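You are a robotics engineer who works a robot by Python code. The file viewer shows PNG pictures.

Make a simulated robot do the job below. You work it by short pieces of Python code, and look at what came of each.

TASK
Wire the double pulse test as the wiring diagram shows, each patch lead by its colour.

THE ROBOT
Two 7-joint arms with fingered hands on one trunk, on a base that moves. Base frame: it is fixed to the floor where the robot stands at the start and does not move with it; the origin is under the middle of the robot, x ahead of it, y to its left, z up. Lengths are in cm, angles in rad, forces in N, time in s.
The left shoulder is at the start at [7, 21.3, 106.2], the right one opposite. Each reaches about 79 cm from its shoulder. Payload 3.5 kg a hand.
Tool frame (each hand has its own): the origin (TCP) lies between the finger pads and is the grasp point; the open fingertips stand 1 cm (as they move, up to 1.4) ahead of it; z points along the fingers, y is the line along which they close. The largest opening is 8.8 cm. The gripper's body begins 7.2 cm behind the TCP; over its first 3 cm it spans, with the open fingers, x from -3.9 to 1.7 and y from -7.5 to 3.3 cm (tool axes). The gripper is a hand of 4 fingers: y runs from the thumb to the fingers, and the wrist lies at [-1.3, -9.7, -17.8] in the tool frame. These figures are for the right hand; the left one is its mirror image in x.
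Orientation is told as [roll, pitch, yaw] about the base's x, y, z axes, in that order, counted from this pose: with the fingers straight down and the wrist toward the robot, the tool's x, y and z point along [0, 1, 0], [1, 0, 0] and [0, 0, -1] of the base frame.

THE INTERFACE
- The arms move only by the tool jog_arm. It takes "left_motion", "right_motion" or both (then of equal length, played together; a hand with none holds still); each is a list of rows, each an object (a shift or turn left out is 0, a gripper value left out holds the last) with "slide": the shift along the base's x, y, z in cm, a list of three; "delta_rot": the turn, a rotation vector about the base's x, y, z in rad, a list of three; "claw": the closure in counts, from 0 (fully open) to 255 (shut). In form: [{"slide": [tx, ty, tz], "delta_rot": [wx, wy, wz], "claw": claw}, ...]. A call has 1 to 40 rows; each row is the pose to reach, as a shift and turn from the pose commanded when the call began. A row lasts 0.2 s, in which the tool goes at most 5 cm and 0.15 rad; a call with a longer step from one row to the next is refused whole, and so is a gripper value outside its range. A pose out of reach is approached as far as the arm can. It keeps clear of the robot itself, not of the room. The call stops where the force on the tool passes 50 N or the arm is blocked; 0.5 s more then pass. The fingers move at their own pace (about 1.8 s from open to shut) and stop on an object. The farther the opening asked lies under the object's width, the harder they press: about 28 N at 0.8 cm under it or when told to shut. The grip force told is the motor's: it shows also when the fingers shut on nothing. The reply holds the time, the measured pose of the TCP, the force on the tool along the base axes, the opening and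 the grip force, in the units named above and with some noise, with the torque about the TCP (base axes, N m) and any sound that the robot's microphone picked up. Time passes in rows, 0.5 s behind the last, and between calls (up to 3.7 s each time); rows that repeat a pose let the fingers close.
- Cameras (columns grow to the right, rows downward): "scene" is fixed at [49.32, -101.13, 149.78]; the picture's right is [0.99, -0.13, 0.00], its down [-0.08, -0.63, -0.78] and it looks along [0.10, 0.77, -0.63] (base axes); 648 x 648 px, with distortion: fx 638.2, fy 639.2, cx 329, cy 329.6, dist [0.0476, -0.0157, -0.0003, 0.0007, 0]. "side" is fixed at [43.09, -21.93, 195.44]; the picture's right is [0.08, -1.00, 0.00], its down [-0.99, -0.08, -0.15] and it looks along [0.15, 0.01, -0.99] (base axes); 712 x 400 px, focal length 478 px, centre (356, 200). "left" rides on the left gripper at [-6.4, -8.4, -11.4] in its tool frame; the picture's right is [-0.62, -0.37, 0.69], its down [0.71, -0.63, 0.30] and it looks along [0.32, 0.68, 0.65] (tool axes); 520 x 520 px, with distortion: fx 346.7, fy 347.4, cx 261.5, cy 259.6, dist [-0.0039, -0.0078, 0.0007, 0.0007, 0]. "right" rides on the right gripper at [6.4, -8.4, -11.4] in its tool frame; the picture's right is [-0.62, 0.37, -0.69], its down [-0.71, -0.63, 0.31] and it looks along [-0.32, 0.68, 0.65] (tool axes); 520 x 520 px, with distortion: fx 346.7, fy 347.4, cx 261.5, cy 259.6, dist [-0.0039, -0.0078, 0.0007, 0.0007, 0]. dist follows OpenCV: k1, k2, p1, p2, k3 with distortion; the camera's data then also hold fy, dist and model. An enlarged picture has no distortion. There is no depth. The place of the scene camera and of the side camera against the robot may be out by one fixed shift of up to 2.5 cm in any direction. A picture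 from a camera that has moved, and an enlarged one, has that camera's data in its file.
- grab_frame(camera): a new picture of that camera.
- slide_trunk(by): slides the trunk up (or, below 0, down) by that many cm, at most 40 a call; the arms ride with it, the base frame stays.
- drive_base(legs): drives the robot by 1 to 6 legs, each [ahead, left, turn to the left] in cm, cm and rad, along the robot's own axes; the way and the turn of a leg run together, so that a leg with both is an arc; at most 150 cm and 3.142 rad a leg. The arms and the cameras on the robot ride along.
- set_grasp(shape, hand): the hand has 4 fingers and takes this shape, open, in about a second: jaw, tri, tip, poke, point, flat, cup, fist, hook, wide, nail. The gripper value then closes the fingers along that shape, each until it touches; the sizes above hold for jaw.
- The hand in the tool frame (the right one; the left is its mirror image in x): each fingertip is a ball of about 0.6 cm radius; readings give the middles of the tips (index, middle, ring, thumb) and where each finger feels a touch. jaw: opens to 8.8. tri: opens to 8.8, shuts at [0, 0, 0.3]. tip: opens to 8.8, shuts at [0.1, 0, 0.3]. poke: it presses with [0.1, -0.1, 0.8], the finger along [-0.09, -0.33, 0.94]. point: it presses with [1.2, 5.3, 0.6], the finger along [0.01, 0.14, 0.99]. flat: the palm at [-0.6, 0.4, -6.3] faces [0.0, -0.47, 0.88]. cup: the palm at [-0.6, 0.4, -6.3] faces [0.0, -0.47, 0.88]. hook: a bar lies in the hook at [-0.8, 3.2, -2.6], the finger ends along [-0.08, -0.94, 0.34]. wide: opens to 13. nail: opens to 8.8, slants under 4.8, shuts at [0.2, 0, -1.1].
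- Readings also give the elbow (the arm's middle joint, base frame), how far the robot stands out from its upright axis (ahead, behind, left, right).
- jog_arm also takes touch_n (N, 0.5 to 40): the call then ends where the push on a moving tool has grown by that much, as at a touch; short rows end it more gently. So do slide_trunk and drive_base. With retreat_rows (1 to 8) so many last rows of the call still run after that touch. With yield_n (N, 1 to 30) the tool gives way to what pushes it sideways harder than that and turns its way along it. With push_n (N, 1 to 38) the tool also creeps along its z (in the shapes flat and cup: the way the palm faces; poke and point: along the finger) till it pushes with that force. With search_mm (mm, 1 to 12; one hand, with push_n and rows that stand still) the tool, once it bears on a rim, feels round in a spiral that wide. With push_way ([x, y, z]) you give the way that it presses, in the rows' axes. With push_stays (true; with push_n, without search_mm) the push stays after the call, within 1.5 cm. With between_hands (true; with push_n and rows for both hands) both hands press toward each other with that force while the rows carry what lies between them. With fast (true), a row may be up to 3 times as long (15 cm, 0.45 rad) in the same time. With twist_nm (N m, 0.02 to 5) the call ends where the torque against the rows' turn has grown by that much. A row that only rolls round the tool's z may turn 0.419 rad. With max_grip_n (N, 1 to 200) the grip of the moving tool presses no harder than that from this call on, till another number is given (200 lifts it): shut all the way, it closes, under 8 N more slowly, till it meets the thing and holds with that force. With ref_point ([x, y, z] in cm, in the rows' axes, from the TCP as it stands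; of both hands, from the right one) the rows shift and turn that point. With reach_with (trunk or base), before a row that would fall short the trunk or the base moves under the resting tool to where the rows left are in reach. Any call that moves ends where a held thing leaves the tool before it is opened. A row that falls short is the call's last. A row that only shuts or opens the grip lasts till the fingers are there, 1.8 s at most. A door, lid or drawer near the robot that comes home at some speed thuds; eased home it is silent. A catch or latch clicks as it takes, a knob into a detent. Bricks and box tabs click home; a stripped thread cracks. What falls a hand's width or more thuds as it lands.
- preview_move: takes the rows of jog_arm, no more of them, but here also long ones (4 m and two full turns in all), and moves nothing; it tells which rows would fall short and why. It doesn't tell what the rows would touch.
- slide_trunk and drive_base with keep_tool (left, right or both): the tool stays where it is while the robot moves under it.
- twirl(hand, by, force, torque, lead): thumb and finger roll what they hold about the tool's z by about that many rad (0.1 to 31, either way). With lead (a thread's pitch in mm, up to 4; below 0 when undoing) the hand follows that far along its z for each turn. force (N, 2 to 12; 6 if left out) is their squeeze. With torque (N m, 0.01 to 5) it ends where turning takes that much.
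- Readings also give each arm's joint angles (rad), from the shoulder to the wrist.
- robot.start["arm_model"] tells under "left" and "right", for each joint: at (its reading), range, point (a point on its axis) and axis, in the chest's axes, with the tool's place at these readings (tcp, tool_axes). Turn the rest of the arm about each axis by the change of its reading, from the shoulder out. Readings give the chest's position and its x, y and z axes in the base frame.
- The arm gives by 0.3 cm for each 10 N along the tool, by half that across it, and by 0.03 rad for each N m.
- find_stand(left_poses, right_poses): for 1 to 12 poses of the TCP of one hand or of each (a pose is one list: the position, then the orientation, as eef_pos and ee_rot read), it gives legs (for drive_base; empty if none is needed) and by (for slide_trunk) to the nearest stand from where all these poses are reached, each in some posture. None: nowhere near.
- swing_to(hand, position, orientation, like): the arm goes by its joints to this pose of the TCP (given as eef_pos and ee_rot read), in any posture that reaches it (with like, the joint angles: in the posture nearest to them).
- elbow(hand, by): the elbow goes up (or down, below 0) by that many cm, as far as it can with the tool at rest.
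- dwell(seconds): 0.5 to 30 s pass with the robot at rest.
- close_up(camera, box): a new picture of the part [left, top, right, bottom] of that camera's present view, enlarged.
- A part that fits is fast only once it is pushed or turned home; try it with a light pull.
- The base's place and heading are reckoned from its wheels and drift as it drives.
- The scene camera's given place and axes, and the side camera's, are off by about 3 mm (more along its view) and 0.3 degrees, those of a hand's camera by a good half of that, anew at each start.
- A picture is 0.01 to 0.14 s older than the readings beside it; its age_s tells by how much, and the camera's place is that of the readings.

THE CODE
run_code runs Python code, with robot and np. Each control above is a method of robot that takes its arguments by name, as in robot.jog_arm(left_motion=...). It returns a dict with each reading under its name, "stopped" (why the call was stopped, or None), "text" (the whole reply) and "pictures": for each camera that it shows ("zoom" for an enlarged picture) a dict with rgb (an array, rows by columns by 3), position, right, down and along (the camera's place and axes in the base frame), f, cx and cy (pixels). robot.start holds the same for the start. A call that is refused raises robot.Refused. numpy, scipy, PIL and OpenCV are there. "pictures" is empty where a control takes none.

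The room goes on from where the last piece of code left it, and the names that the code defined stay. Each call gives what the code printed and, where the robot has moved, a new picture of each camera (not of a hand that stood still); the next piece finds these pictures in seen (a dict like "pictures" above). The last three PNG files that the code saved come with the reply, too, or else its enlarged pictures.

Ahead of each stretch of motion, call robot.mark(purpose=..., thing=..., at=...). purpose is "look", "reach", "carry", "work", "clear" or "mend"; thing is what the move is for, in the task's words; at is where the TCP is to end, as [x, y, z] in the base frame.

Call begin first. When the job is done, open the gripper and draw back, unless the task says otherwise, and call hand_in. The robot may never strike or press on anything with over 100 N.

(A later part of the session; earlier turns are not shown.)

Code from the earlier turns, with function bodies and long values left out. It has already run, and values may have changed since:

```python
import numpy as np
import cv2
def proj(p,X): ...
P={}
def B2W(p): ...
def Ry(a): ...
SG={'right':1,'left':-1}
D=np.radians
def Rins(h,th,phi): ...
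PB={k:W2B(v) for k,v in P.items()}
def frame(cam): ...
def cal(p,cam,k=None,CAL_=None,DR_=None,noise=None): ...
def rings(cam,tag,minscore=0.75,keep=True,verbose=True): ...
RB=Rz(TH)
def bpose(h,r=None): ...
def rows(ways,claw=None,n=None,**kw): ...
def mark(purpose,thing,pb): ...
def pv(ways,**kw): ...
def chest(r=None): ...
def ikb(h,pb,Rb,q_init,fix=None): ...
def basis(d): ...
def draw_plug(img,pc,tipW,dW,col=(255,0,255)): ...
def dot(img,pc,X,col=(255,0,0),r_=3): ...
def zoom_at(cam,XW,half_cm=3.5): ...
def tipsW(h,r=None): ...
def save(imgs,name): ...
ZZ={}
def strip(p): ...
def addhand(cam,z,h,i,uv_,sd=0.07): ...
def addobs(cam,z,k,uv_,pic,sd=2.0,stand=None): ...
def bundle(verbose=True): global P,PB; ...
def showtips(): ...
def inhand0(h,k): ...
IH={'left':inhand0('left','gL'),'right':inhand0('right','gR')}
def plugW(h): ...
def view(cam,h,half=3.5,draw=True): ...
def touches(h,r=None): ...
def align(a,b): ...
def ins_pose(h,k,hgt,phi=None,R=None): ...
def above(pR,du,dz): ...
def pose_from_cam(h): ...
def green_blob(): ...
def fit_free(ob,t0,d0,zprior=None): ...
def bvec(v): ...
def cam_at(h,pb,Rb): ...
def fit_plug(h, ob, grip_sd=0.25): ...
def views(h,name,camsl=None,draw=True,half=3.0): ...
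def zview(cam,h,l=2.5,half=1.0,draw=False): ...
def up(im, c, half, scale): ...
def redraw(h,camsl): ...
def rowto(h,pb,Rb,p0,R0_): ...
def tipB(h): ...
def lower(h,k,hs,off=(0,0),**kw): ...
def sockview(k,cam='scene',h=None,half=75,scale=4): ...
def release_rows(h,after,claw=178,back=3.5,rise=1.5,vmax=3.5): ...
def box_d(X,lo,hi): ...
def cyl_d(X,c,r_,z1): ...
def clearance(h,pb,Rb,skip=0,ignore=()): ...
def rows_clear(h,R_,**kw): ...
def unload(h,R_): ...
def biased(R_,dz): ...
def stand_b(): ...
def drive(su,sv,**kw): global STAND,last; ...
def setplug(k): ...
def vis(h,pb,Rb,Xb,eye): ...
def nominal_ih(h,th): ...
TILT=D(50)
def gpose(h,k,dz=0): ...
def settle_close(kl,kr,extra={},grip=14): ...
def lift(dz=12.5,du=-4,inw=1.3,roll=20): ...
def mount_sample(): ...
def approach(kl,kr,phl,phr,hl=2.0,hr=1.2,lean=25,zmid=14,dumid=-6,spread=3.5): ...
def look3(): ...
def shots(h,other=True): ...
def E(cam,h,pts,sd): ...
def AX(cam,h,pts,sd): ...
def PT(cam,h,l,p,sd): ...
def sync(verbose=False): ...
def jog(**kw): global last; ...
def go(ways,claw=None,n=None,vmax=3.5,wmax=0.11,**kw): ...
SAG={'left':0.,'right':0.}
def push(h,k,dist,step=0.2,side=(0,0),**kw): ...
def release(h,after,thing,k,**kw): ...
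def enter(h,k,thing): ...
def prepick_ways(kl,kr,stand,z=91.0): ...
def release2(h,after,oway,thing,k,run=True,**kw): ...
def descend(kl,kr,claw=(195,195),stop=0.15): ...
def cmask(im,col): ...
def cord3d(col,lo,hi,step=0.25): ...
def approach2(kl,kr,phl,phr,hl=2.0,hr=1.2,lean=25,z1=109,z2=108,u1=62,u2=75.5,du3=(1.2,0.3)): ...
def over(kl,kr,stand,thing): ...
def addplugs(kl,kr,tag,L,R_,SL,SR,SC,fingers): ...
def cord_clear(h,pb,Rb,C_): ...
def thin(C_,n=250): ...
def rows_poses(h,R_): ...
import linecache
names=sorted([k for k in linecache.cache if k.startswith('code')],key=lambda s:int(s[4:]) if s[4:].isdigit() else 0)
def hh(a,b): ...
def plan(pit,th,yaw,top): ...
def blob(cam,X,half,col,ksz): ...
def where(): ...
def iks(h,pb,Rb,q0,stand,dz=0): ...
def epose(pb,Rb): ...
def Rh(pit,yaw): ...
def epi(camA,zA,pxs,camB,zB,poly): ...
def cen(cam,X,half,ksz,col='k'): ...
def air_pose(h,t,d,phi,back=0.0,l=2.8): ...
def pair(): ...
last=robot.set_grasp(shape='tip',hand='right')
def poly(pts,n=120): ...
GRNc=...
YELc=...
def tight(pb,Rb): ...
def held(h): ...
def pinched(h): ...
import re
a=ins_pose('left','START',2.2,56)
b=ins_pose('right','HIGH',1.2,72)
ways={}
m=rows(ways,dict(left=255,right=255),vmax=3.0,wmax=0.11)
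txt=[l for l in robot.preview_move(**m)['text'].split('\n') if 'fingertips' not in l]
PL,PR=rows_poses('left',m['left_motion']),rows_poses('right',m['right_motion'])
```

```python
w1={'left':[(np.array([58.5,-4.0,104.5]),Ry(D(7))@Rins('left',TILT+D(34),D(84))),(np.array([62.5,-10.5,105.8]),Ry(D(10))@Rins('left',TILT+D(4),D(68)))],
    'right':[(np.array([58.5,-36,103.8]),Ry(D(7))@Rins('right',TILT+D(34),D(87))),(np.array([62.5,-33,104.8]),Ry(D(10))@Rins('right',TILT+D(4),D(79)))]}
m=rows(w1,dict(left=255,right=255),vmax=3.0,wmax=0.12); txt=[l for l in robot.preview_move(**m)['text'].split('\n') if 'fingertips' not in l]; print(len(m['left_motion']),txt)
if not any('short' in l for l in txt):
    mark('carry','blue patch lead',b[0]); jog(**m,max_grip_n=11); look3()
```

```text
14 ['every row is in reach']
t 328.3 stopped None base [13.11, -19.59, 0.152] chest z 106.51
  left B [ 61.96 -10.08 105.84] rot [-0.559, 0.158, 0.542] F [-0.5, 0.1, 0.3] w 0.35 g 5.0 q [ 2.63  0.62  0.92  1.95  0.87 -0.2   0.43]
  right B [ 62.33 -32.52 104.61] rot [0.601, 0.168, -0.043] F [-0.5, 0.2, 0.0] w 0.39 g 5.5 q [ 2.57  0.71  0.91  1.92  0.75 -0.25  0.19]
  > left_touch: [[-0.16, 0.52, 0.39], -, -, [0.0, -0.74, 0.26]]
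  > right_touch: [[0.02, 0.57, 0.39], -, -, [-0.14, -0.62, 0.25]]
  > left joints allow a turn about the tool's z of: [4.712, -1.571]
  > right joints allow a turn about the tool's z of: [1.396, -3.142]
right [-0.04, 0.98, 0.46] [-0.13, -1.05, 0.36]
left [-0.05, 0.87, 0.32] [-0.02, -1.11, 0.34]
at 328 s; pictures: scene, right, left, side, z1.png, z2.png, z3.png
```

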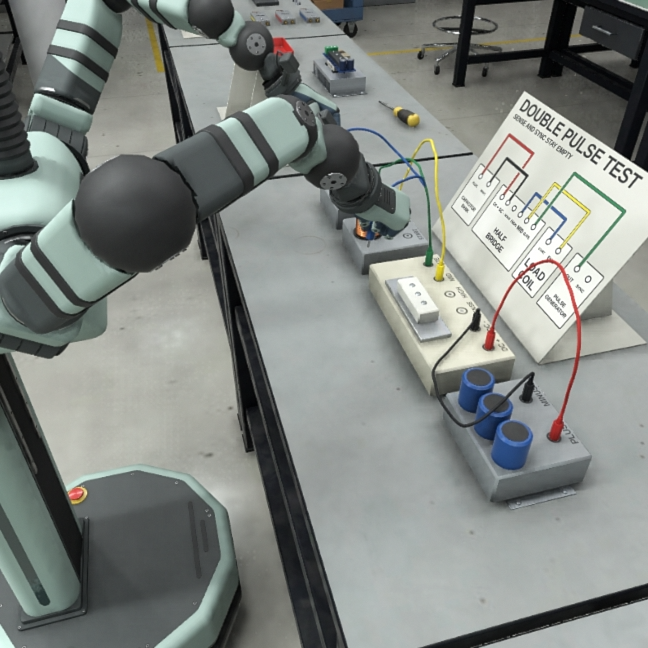

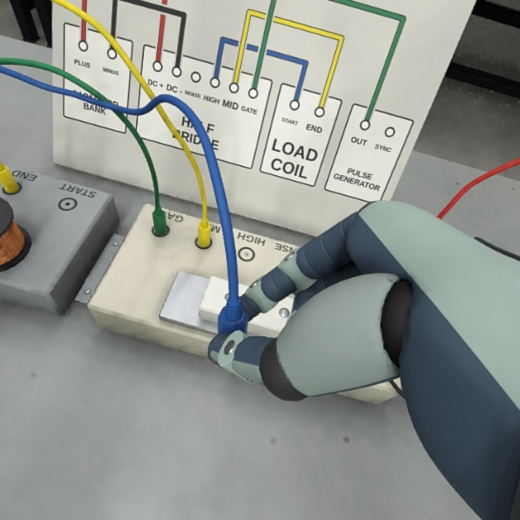

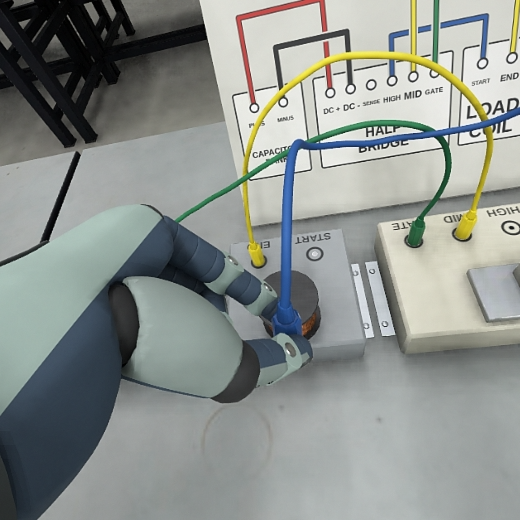

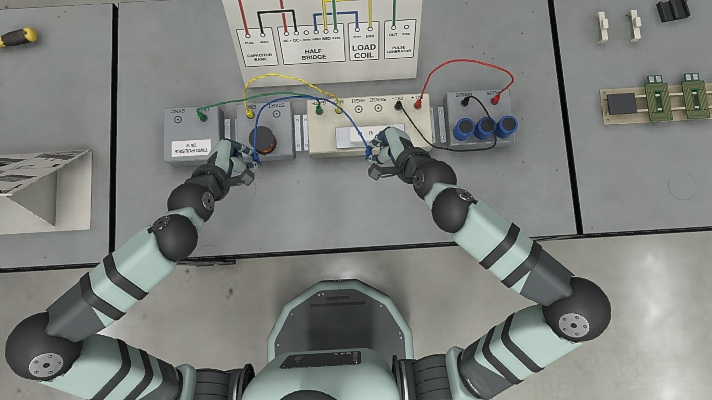

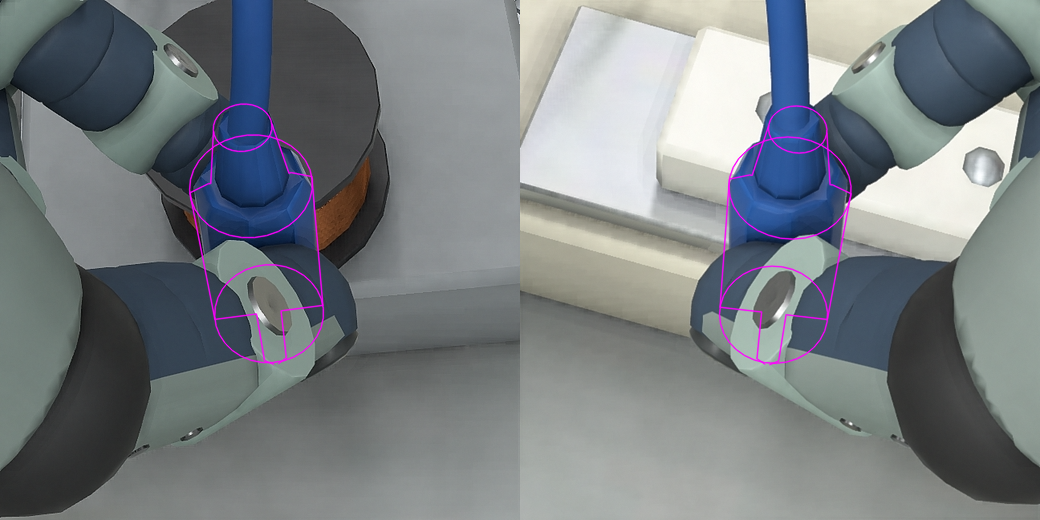

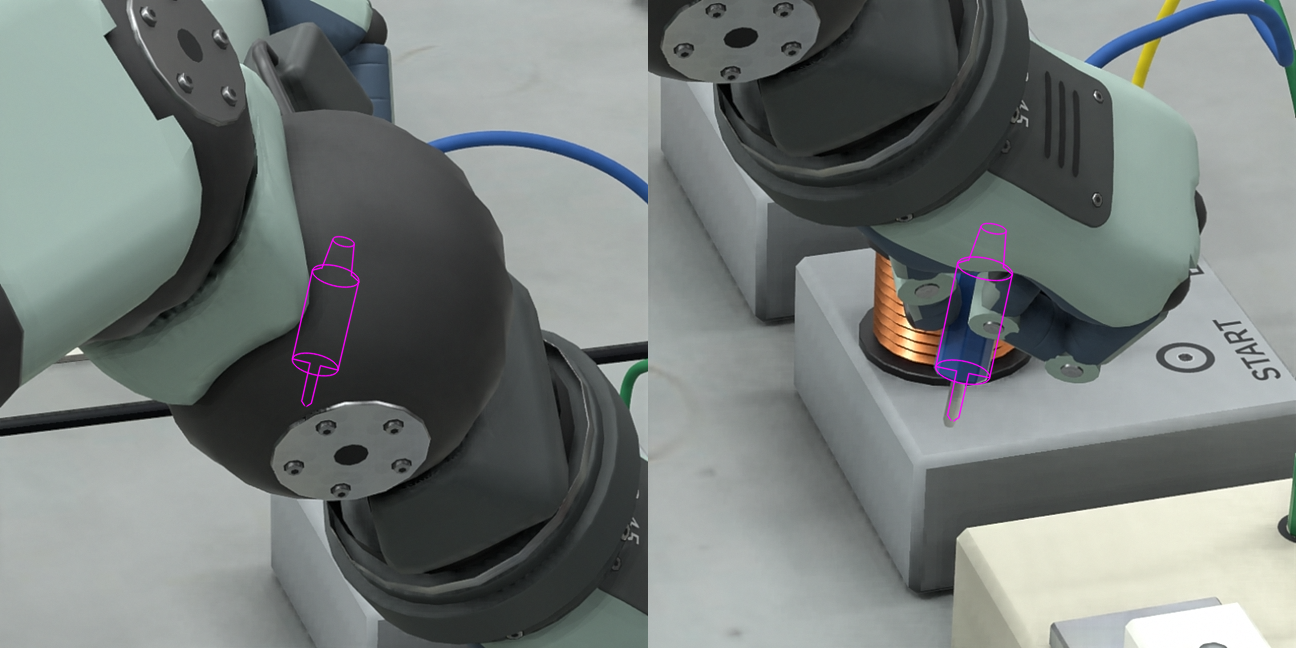

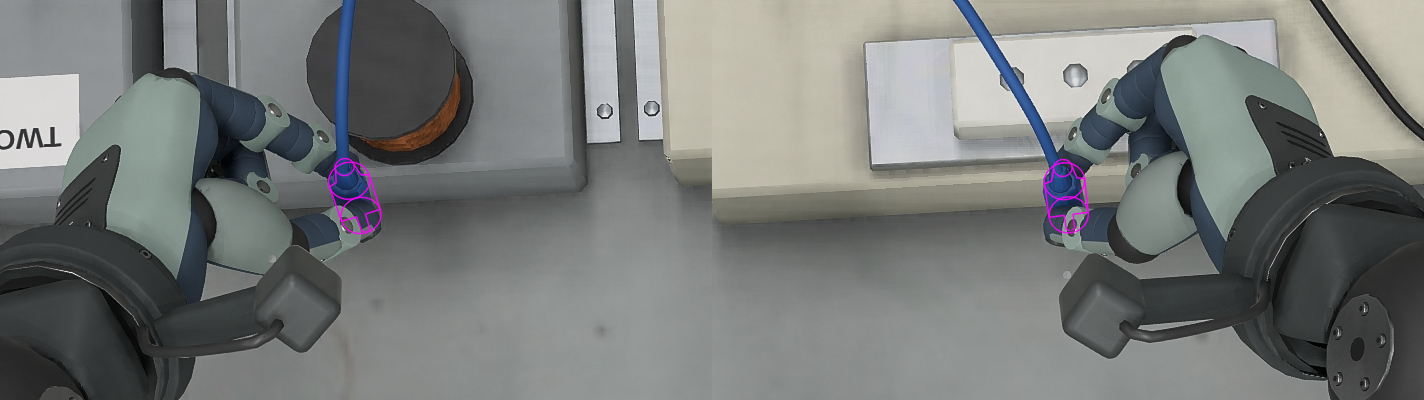

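```python
def carve(col,lo,hi,cams=('side','left','right','scene'),need=3,step=0.3):
    g=np.stack(np.meshgrid(*[np.arange(a,b,step) for a,b in zip(lo,hi)],indexing='ij'),-1).reshape(-1,3); W_=g@RB.T; cnt=np.zeros(len(g),int)
    ctr=B2W((np.array(lo)+np.array(hi))/2); half=np.linalg.norm(np.array(hi)-np.array(lo))/2*0.75
    for cam in cams:
        z=zoom_at(cam,ctr,half) if cam in ('side','scene') else frame(cam)
        m_=cv2.dilate(cmask(z['rgb'],col).astype(np.uint8),np.ones((5,5),np.uint8))>0; px=np.round(proj(cal(z,cam),W_)).astype(int); Hh,Ww=m_.shape
        ins=(px[:,0]>=0)&(px[:,0]<Ww)&(px[:,1]>=0)&(px[:,1]<Hh); v=np.zeros(len(g),bool); v[ins]=m_[px[ins,1],px[ins,0]]; cnt+=v
        if cam in ('side','scene'): ZZ['carve',cam]=z
    return g[cnt>=need]
CC={}
for col,lo,hi in (('b',(60,-36,94),(82,-6,116)),('g',(68,-26,92),(84,8,110)),('y',(72,-31,92),(86,-3,112))):
    C_=carve(col,lo,hi); CC[col]=C_; print(col,len(C_))
    for v in np.arange(np.floor(C_[:,1].min()),C_[:,1].max(),2.5):
        s=C_[(C_[:,1]>=v)&(C_[:,1]<v+2.5)]
        if len(s): print('  ',round(v,1),len(s),np.round(s.min(0),1),np.round(s.max(0),1))
save([zoom_at('scene',B2W([72,-18,102]),14)['rgb']],'z1.png'); save([zoom_at('side',B2W([72,-16,102]),11)['rgb']],'z2.png')
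```

```text
b 1144
   -34.0 27 [ 62.1 -33.6 102.4] [ 65.4 -31.5 113.5]
   -31.5 44 [ 65.7 -31.2 109. ] [ 69.3 -29.1 109.6]
   -29.0 56 [ 69.  -28.8 107.5] [ 72.3 -26.7 109.6]
   -26.5 77 [ 71.7 -26.4 104.8] [ 74.4 -24.  108.1]
   -24.0 141 [ 72.  -23.7 103.6] [ 75.3 -21.6 106.6]
   -21.5 173 [ 72.9 -21.3 102.7] [ 76.5 -19.2 106. ]
   -19.0 231 [ 73.2 -18.9 102.4] [ 77.1 -16.5 105.7]
   -16.5 171 [ 72.9 -16.2 101.8] [ 77.7 -14.1 106.3]
   -14.0 177 [ 60.6 -13.8  99.7] [ 75.6 -11.7 114.7]
   -11.5 47 [ 73.8 -11.4  98.2] [ 75.3 -10.5  99.7]
g 886
   -24.0 306 [ 69.5 -23.9  92. ] [ 77.6 -21.8 109.4]
   -21.5 88 [ 74.6 -21.5 101.9] [ 76.1 -19.1 106.1]
   -19.0 147 [ 72.8 -18.8 104. ] [ 76.4 -16.7 107. ]
   -16.5 134 [ 74.  -16.4 103.7] [ 77.3 -14.3 106.1]
   -14.0 42 [ 75.5 -14.  103.7] [ 77.  -11.6 104.9]
   -11.5 24 [ 75.5 -11.3 102.5] [ 76.4  -9.2 103.7]
   -9.0 39 [ 75.5  -8.9 101. ] [ 76.4  -6.8 102.5]
   -6.5 45 [75.8 -6.5 99.2] [ 76.7  -4.1 101.3]
   -4.0 45 [76.1 -3.8 98. ] [77.  -1.7 99.5]
   -1.5 16 [76.4 -1.4 97.4] [77.  -0.8 98.3]
y 1050
   -28.0 397 [ 75.3 -28.   92. ] [ 77.7 -25.6 104. ]
   -25.5 134 [ 75.3 -25.3 101. ] [ 76.8 -23.2 106.7]
   -23.0 109 [ 72.6 -22.9 105.2] [ 77.4 -20.8 110.6]
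   -20.5 102 [ 76.2 -20.5 107. ] [ 78.  -18.1 110.3]
   -18.0 49 [ 77.4 -17.8 107.9] [ 78.6 -15.7 108.8]
   -15.5 52 [ 78.  -15.4 106.7] [ 79.2 -13.3 108.5]
   -13.0 49 [ 78.  -13.  104.9] [ 78.9 -10.6 107.3]
   -10.5 67 [ 78.  -10.3 100.4] [ 78.9  -8.2 105.5]
   -8.0 91 [75.6 -7.9 92. ] [ 78.6  -6.4 101. ]
at 328 s; pictures: z1.png, z2.png
```

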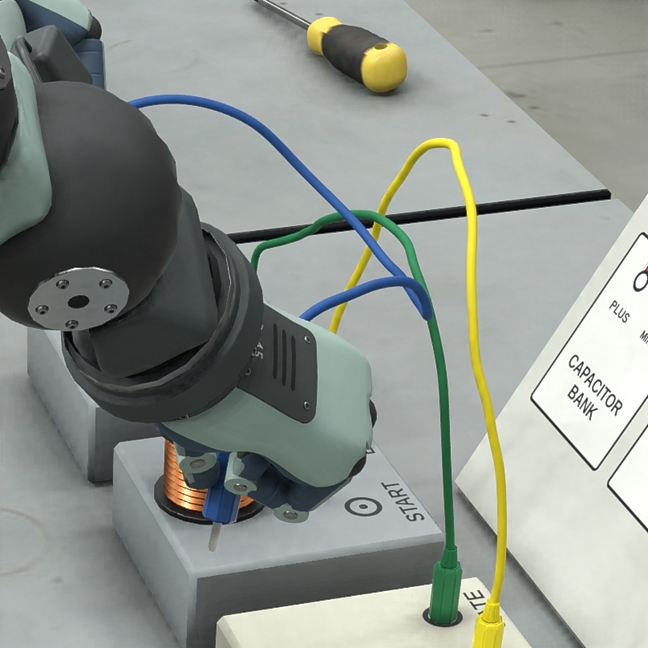

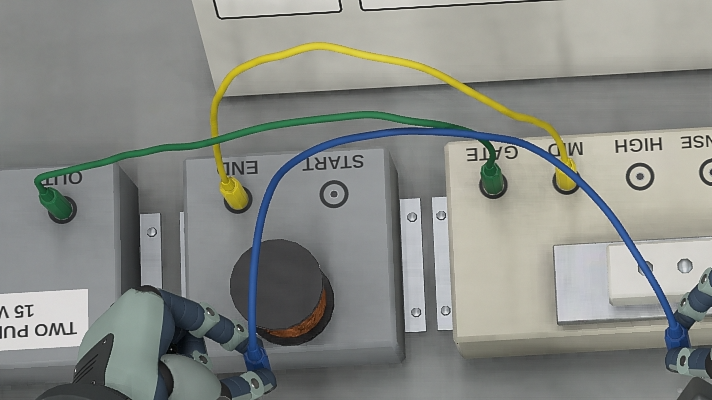

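```python
a=ins_pose('left','START',1.8,56); b=ins_pose('right','HIGH',1.2,72)
ways={'left':[(np.array([67.5,-12,101.]),Ry(D(-5))@a[1]),(a[0]+[-1.8,0,2.6],Ry(D(-4))@a[1]),a],'right':[(np.array([67.5,-32.3,99.8]),Ry(D(-5))@b[1]),(b[0]+[-1.6,0,2.4],Ry(D(-4))@b[1]),b]}
m=rows(ways,dict(left=255,right=255),vmax=2.4,wmax=0.1); txt=[l for l in robot.preview_move(**m)['text'].split('\n') if 'fingertips' not in l]; print(len(m['left_motion']),txt)
PL,PR=rows_poses('left',m['left_motion']),rows_poses('right',m['right_motion'])
cl,cr=min(rows_clear('left',m['left_motion'])),min(rows_clear('right',m['right_motion'])); print(cl,cr,[tight(*x)[::2] for x in PL[-6:]])
pinc=[round(float(cyl_d((x[0]+x[1]@IH['left'][0])[None],(70.1,-9.8),2.75,93.3)[0]),1) for x in PL]; pinr=[round(float(box_d((y[0]+y[1]@IH['right'][0])[None],[68.3,-38.9,80],[71.8,-29.5,91.8])[0]),1) for y in PR]; print(pinc,pinr)
if not any('short' in l for l in txt) and cl[0]>0.5 and cr[0]>0.5 and min(pinc+pinr)>1.0:
    mark('carry','blue patch lead',b[0]); jog(**m,max_grip_n=11)
    for h in SG: print(h,last[h+'_fingertips'][0],last[h+'_fingertips'][3])
    shots('right')
```

```text
13 ['every row is in reach']
(1.77, 'END', 12) (3.27, 'MID', 1) [(7.95, 4.77), (6.32, 4.02), (4.54, 3.55), (3.05, 2.51), (2.11, 1.99), (1.8, 1.87)]
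[10.5, 9.7, 8.4, 6.7, 5.3, 4.0, 3.1, 2.3, 2.4, 3.4, 4.2, 4.6, 4.7] [11.2, 10.3, 8.7, 6.8, 5.3, 4.1, 3.3, 2.7, 3.0, 4.0, 4.7, 5.0, 5.2]
t 331.3 stopped None base [13.11, -19.59, 0.152] chest z 106.24
  left B [ 76.37 -11.53  94.4 ] rot [-0.696, 0.004, 0.743] F [-0.2, -0.4, -0.7] w 0.25 g 5.0 q [2.19 0.37 0.8  1.61 0.62 0.26 0.5 ]
  right B [ 76.63 -31.53  93.58] rot [0.695, 0.004, -0.175] F [0.4, 0.3, -1.1] w 0.39 g 5.4 q [2.11 0.52 0.84 1.55 0.41 0.1  0.1 ]
  > left_touch: [[-0.2, 0.35, 0.42], -, -, [0.01, -0.8, 0.29]]
  > right_touch: [[0.06, 0.54, 0.28], -, -, [-0.08, -0.6, 0.22]]
  > left joints allow a turn about the tool's z of: [2.443, -1.222]
  > right joints allow a turn about the tool's z of: [1.222, -1.92]
right [-0.04, 0.98, 0.46] [-0.13, -1.05, 0.36]
left [-0.17, 0.66, 0.39] [-0.04, -1.23, 0.33]
at 331 s; pictures: scene, right, left, side, z1.png, z2.png, z3.png
```

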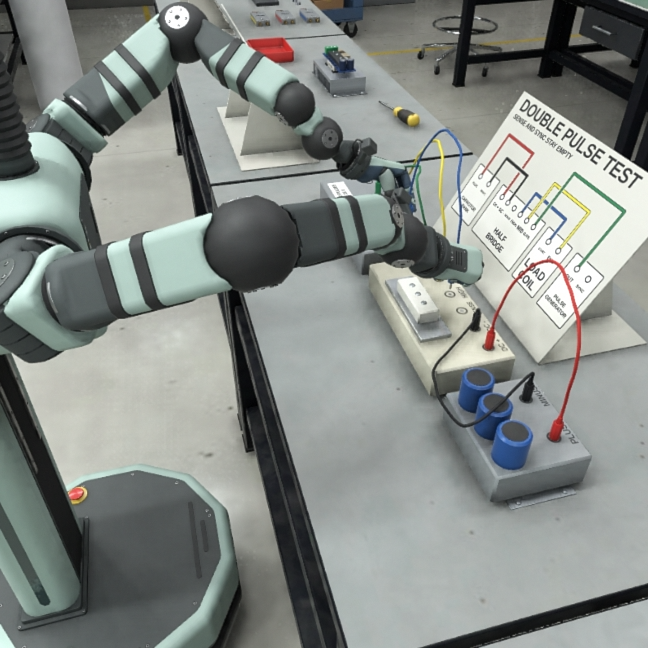

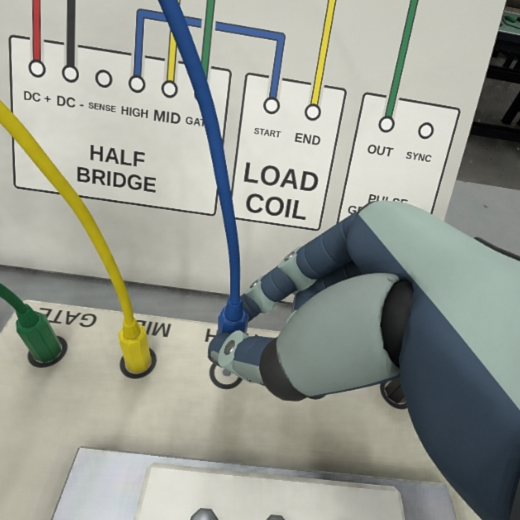

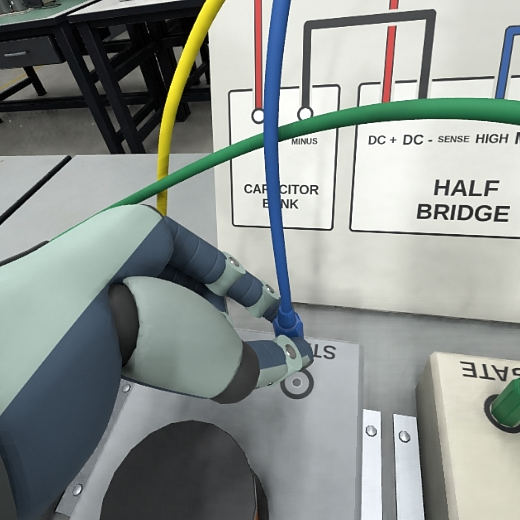

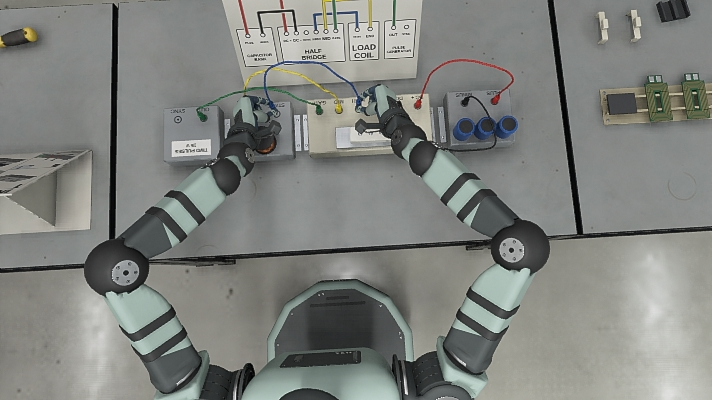

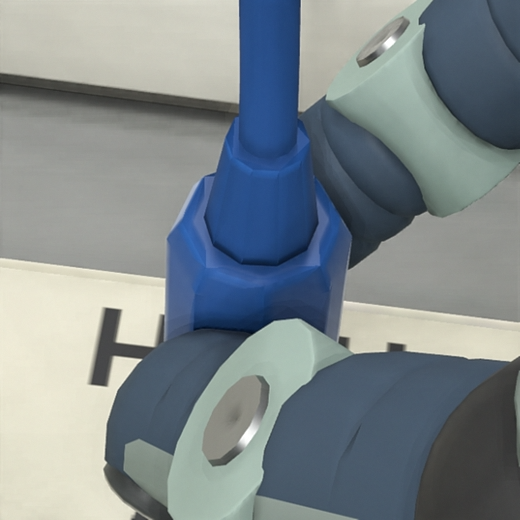

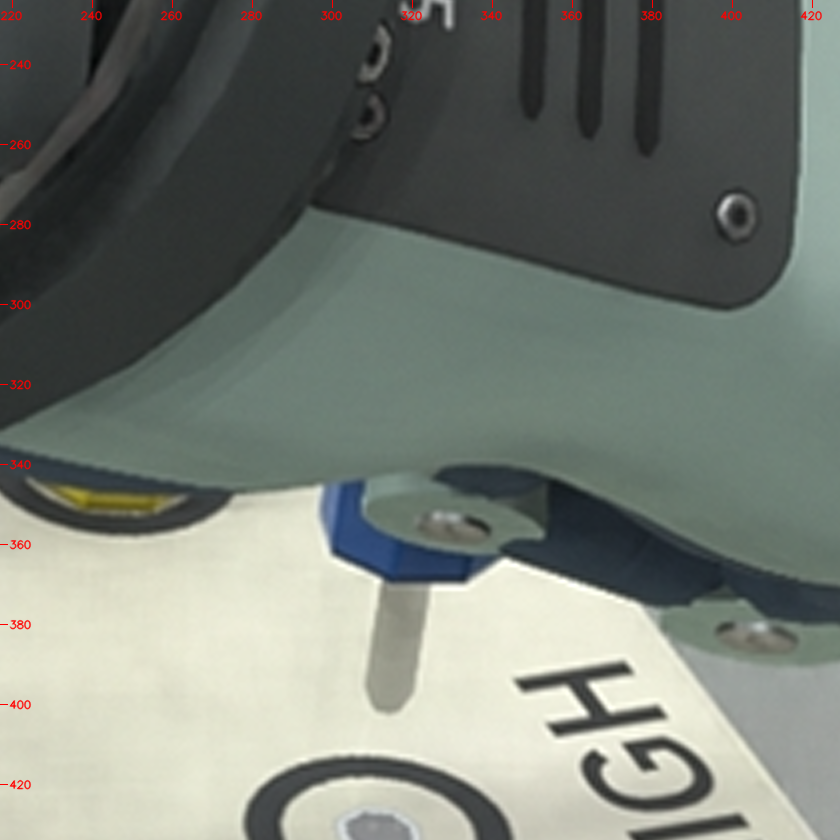

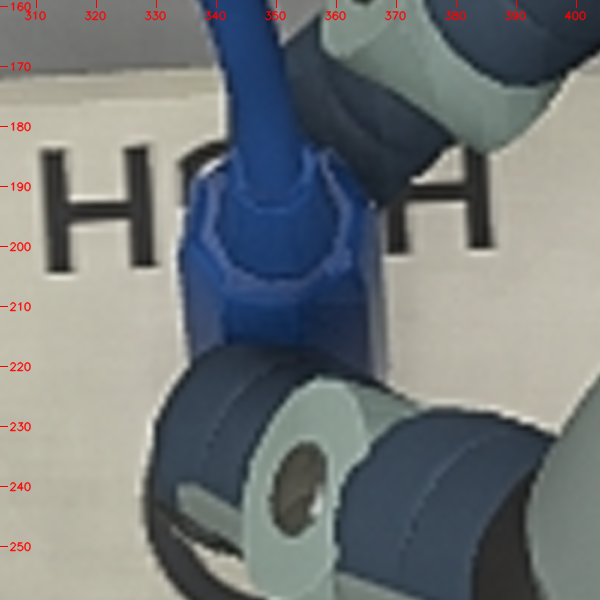

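```python
fit_plug('right',PT('right','right',5.0,(268,143),10)+E('right','right',[(165,300),(344,300)],10)+PT('scene','right',0.17,(314.7,395.5),1.2)+AX('scene','right',[(318,372)],1)+PT('side','right',5.0,(349,186.5),2)+PT('side','right',4.0,(350.5,197),2))
t_,d_=IH['right']
if abs((t_-np.array([-0.08,-0.03,0.4]))@d_-3.0)<0.45:
    enter('right','HIGH','blue patch lead'); print(last['right_fingertips'])
    save(sockview('HIGH','scene','right'),'z2.png')
```

```text
right tip [-1.99 -0.08  2.6 ] d [-0.679 -0.005  0.734] l 2.9 sd [0.06 0.03 0.16 0.02 0.02] res [-0.9 -0.8 -0.3  0.6 -0.2  0.1 -0.2  1.1  0.4  1.   0.2  0.4 -0.2  0.4
 -0.2  0.1  0.1]
   tipB [ 76.75 -32.15  90.28] dB [-0.028 -0.048 -0.998]
clear at the end (0.95, 'DCm', 15)
t 333.2 stopped None base [13.11, -19.59, 0.152] chest z 106.24
  left B [ 76.39 -11.5   94.42] rot [-0.697, 0.003, 0.743] F [0.0, 0.0, -0.4] w 0.25 g 5.3 q [2.19 0.37 0.8  1.6  0.61 0.26 0.5 ]
  right B [ 76.73 -31.42  92.01] rot [0.749, -0.007, -0.176] F [-0.8, 0.4, 2.6] w 0.52 g 8.5 q [2.06 0.55 0.83 1.57 0.32 0.16 0.08]
  > left_touch: [[-0.24, 0.41, 0.36], -, -, [-0.04, -0.78, 0.27]]
  > right_touch: [[0.18, 0.57, 0.42], -, -, [-0.02, -0.6, 0.29]]
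  > right joints allow a turn about the tool's z of: [1.222, -1.745]
tip - socket [-0.13 -0.11 -0.33] d [ 0.002 -0.001 -1.   ] [0.11, 0.87, 0.37] [-0.01, -1.09, 0.32]
[[0.11, 0.87, 0.37], [-0.76, -0.24, -4.82], [-2.15, -0.37, -5.44], [-0.01, -1.09, 0.32]]
at 334 s; pictures: scene, right, side, z2.png
```

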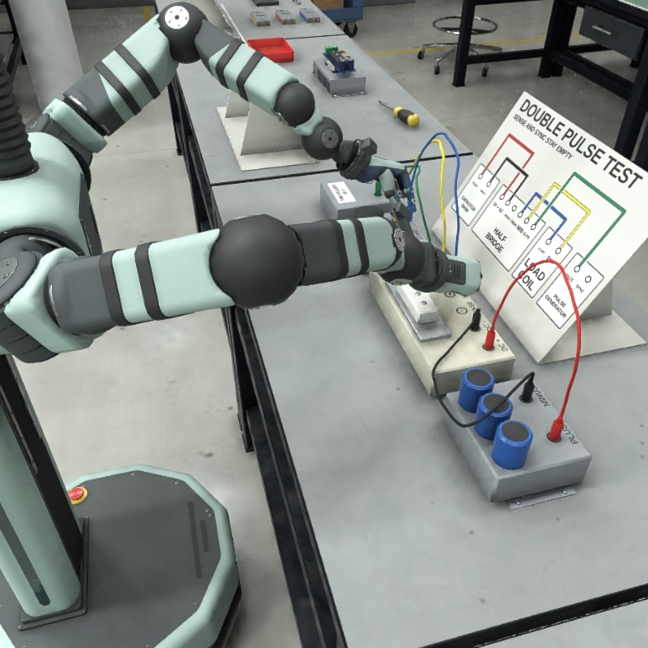

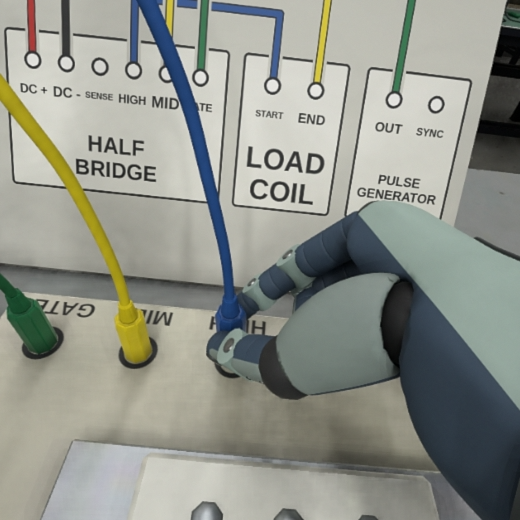

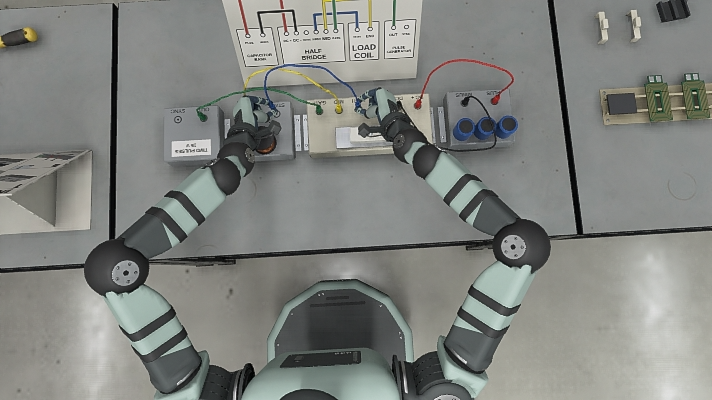

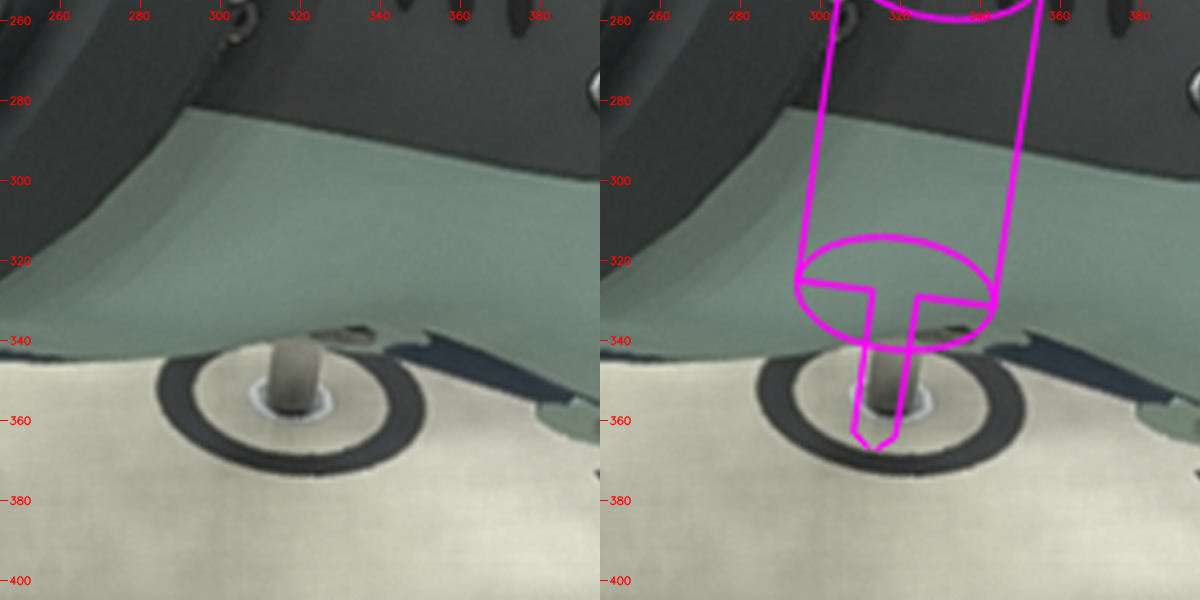

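```python
push('right','HIGH',1.9,step=0.21,side=(0.05,0.04),touch_n=14,max_grip_n=17); print('snap' in last['text'])
save(sockview('HIGH','scene','right'),'z2.png'); save([zview('right','right',3.8,1.5)],'z1.png')
```

```text
t 336.2 stopped stopped in row 10 (right hand): the force on the tool changed by as much as was asked; the commanded pose now lies on the row's line, as far along as the tool got base [13.11, -19.59, 0.152] chest z 106.34
  left B [ 76.37 -11.52  94.44] rot [-0.697, 0.003, 0.743] F [0.3, 0.0, -0.7] w 0.25 g 4.8 q [2.19 0.37 0.8  1.6  0.61 0.26 0.5 ]
  right B [ 76.77 -31.3   91.53] rot [0.756, -0.011, -0.176] F [-0.9, -1.5, 4.0] w 0.49 g 16.9 q [2.05 0.55 0.83 1.56 0.3  0.17 0.08]
  > left_touch: [[-0.26, 0.42, 0.42], -, -, [0.01, -0.8, 0.34]]
  > right_touch: [[0.09, 0.51, 0.33], -, -, [0.1, -0.75, 0.25]]
  > right joints allow a turn about the tool's z of: [1.222, -1.745]
  > stopped in row 10 (right hand): the force on the tool changed by as much as was asked; the commanded pose now lies on the row's line, as far along as the tool got
tip - socket [ 0.13  0.13 -0.84] d [ 0.005  0.005 -1.   ] [0.12, 0.79, 0.23] [0.14, -0.99, 0.32] sag 0.0
False
at 337 s; pictures: scene, right, side, z2.png, z1.png
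```

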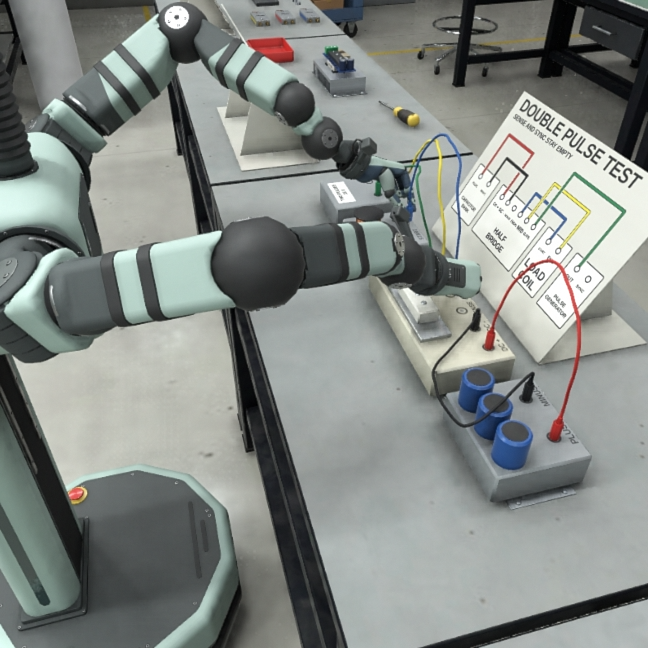

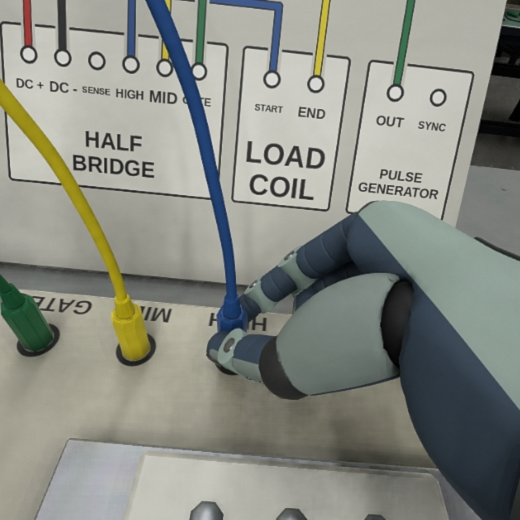

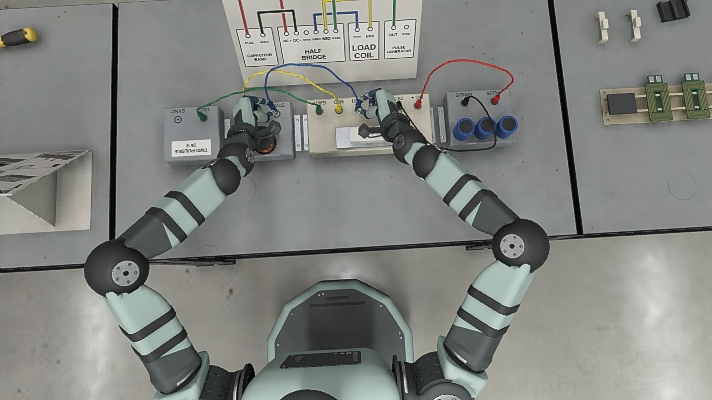

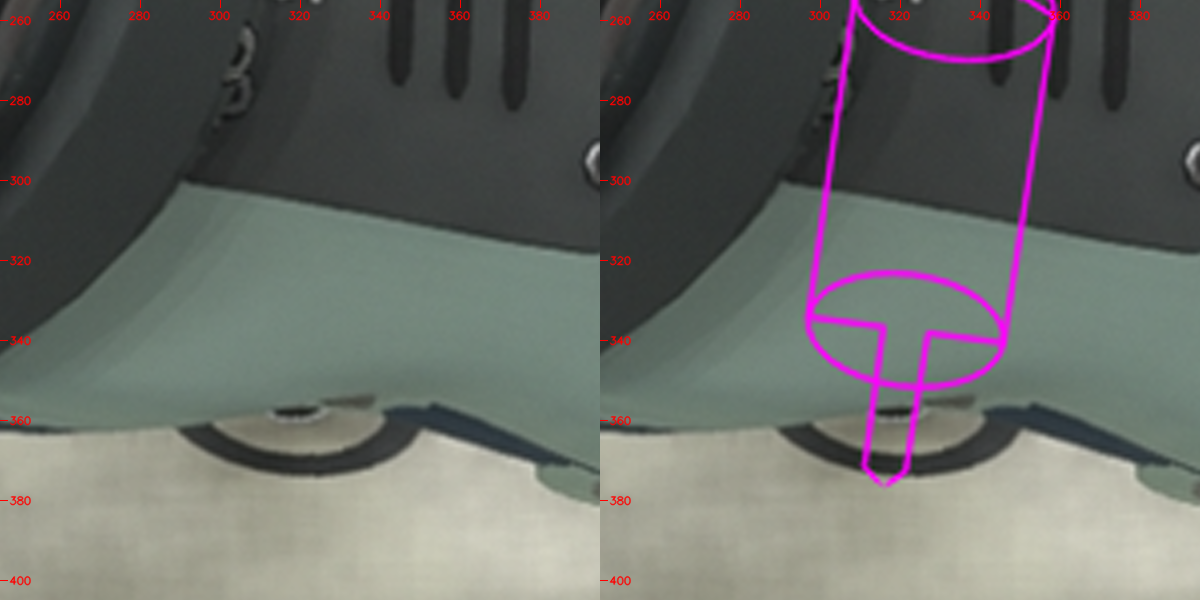

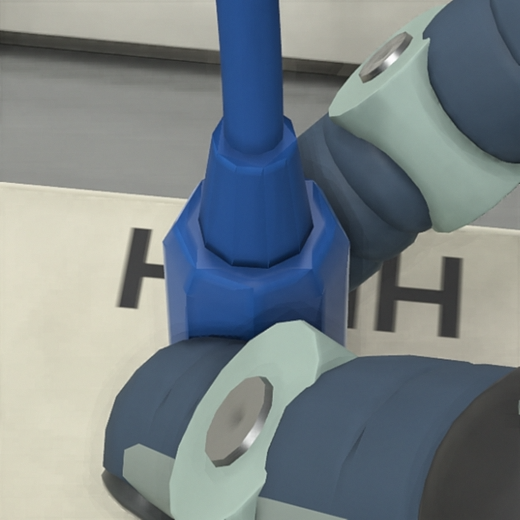

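```python
print(last['right_wrist_torque'],last['right_wrist_force'],clearance('right',*bpose('right'),skip=2))
ZZ['s']=zoom_at('side',P['HIGH']+[0,0,2],3); im=ZZ['s']['rgb'].copy(); pc=cal(ZZ['s'],'side')
for dep in (0.8,): draw_plug(im,pc,P['HIGH']+[0,0,-dep],np.array([0,0,-1.]))
draw_plug(im,pc,P['MID']+[0,0,-1.3],np.array([0,0,-1.]))
c=proj(pc,P['HIGH']+[0,0,2]); save([up(ZZ['s']['rgb'],c+[-55,0],95,3),up(im,c+[-55,0],95,3)],'z1.png')
z=zoom_at('right',P['HIGH']+[0,2,2],4.2); im=z['rgb'].copy(); pc=cal(z,'right'); draw_plug(im,pc,P['HIGH']+[0,0,-0.8],np.array([0,0,-1.])); draw_plug(im,pc,P['MID']+[0,0,-1.3],np.array([0,0,-1.])); save([z['rgb'],im],'z2.png')
save([zoom_at('scene',B2W([76,-37,92]),6)['rgb']],'z3.png')
```

```text
[0.04, 0.04, -0.03] [-0.9, -1.5, 4.0] (1.69, 'DCm', 15)
at 337 s; pictures: z1.png, z2.png, z3.png
```

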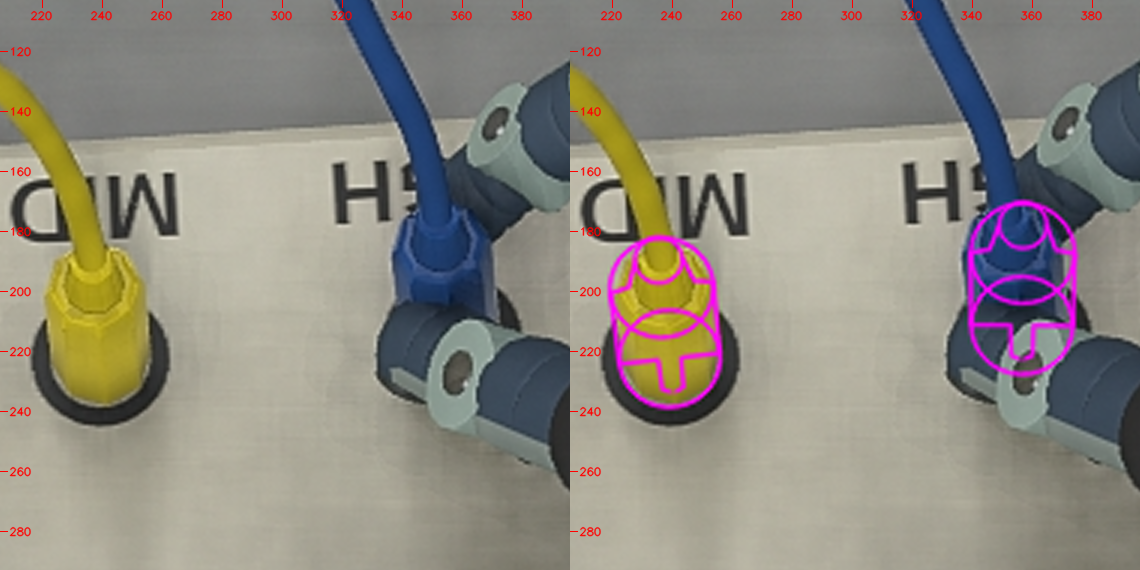

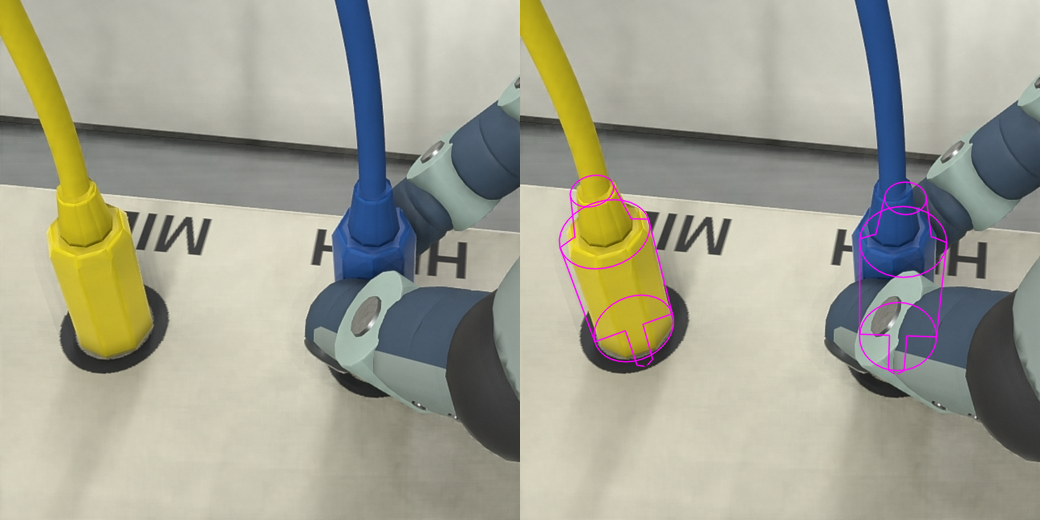

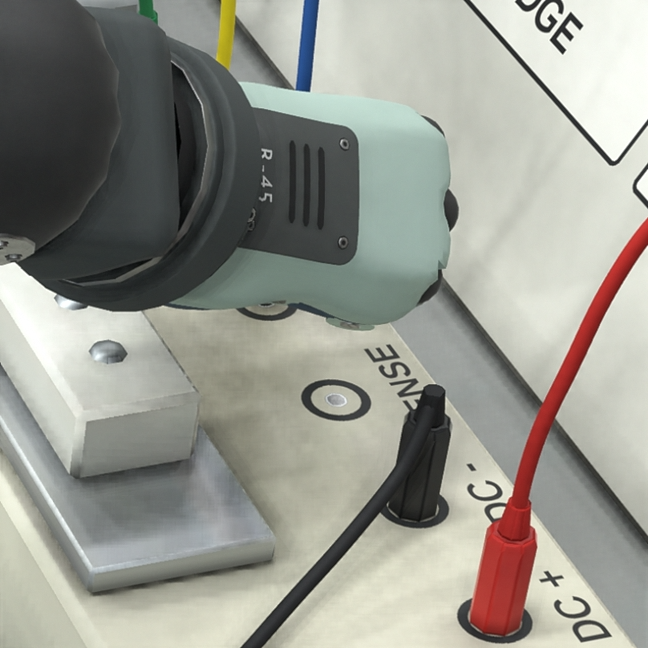

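```python
R_=[dict(slide=bvec([-0.03,-0.16,0.0])),dict(slide=bvec([-0.03,-0.16,-0.1]))]+[dict(slide=bvec([-0.03,-0.16,-0.1-0.2*i])) for i in range(1,7)]
z0=bpose('right')[0][2]; jog(right_motion=R_,touch_n=17,max_grip_n=18); SAG['right']=(1.3-(z0-bpose('right')[0][2])+0.25) if not last['stopped'] else 0.0
print('snap' in last['text'],np.round(tipB('right')[0]-PB['HIGH'],2),SAG,last['right_fingertips'])
z=zoom_at('right',P['HIGH']+[0,2,2],4.2); im=z['rgb'].copy(); pc=cal(z,'right'); draw_plug(im,pc,P['HIGH']+[0,0,-1.3],np.array([0,0,-1.])); draw_plug(im,pc,P['MID']+[0,0,-1.3],np.array([0,0,-1.])); save([z['rgb'],im],'z2.png')
```

```text
t 338.6 stopped None base [13.1, -19.59, 0.152] chest z 106.19
  left B [ 76.51 -11.45  94.4 ] rot [-0.697, 0.001, 0.743] F [0.5, -0.2, -0.4] w 0.25 g 5.2 q [2.19 0.36 0.8  1.6  0.61 0.26 0.5 ]
  right B [ 76.62 -31.49  90.65] rot [0.763, -0.016, -0.177] F [-2.1, -1.1, 13.4] w 0.57 g 18.5 q [2.03 0.55 0.82 1.56 0.28 0.18 0.06]
  > left_touch: [[-0.1, 0.39, 0.43], -, -, [-0.01, -0.81, 0.31]]
  > right_touch: [[0.1, 0.54, 0.35], -, -, [0.14, -0.79, 0.34]]
  > right joints allow a turn about the tool's z of: [1.571, -1.745]
  > heard: snap
True [ 0.06 -0.03 -1.48] {'left': 0.0, 'right': np.float64(0.9075714990966504)} [[0.12, 0.79, 0.23], [-0.65, -0.23, -4.88], [-2.04, -0.44, -5.5], [0.14, -0.99, 0.32]]
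at 339 s; pictures: scene, right, side, z2.png
```

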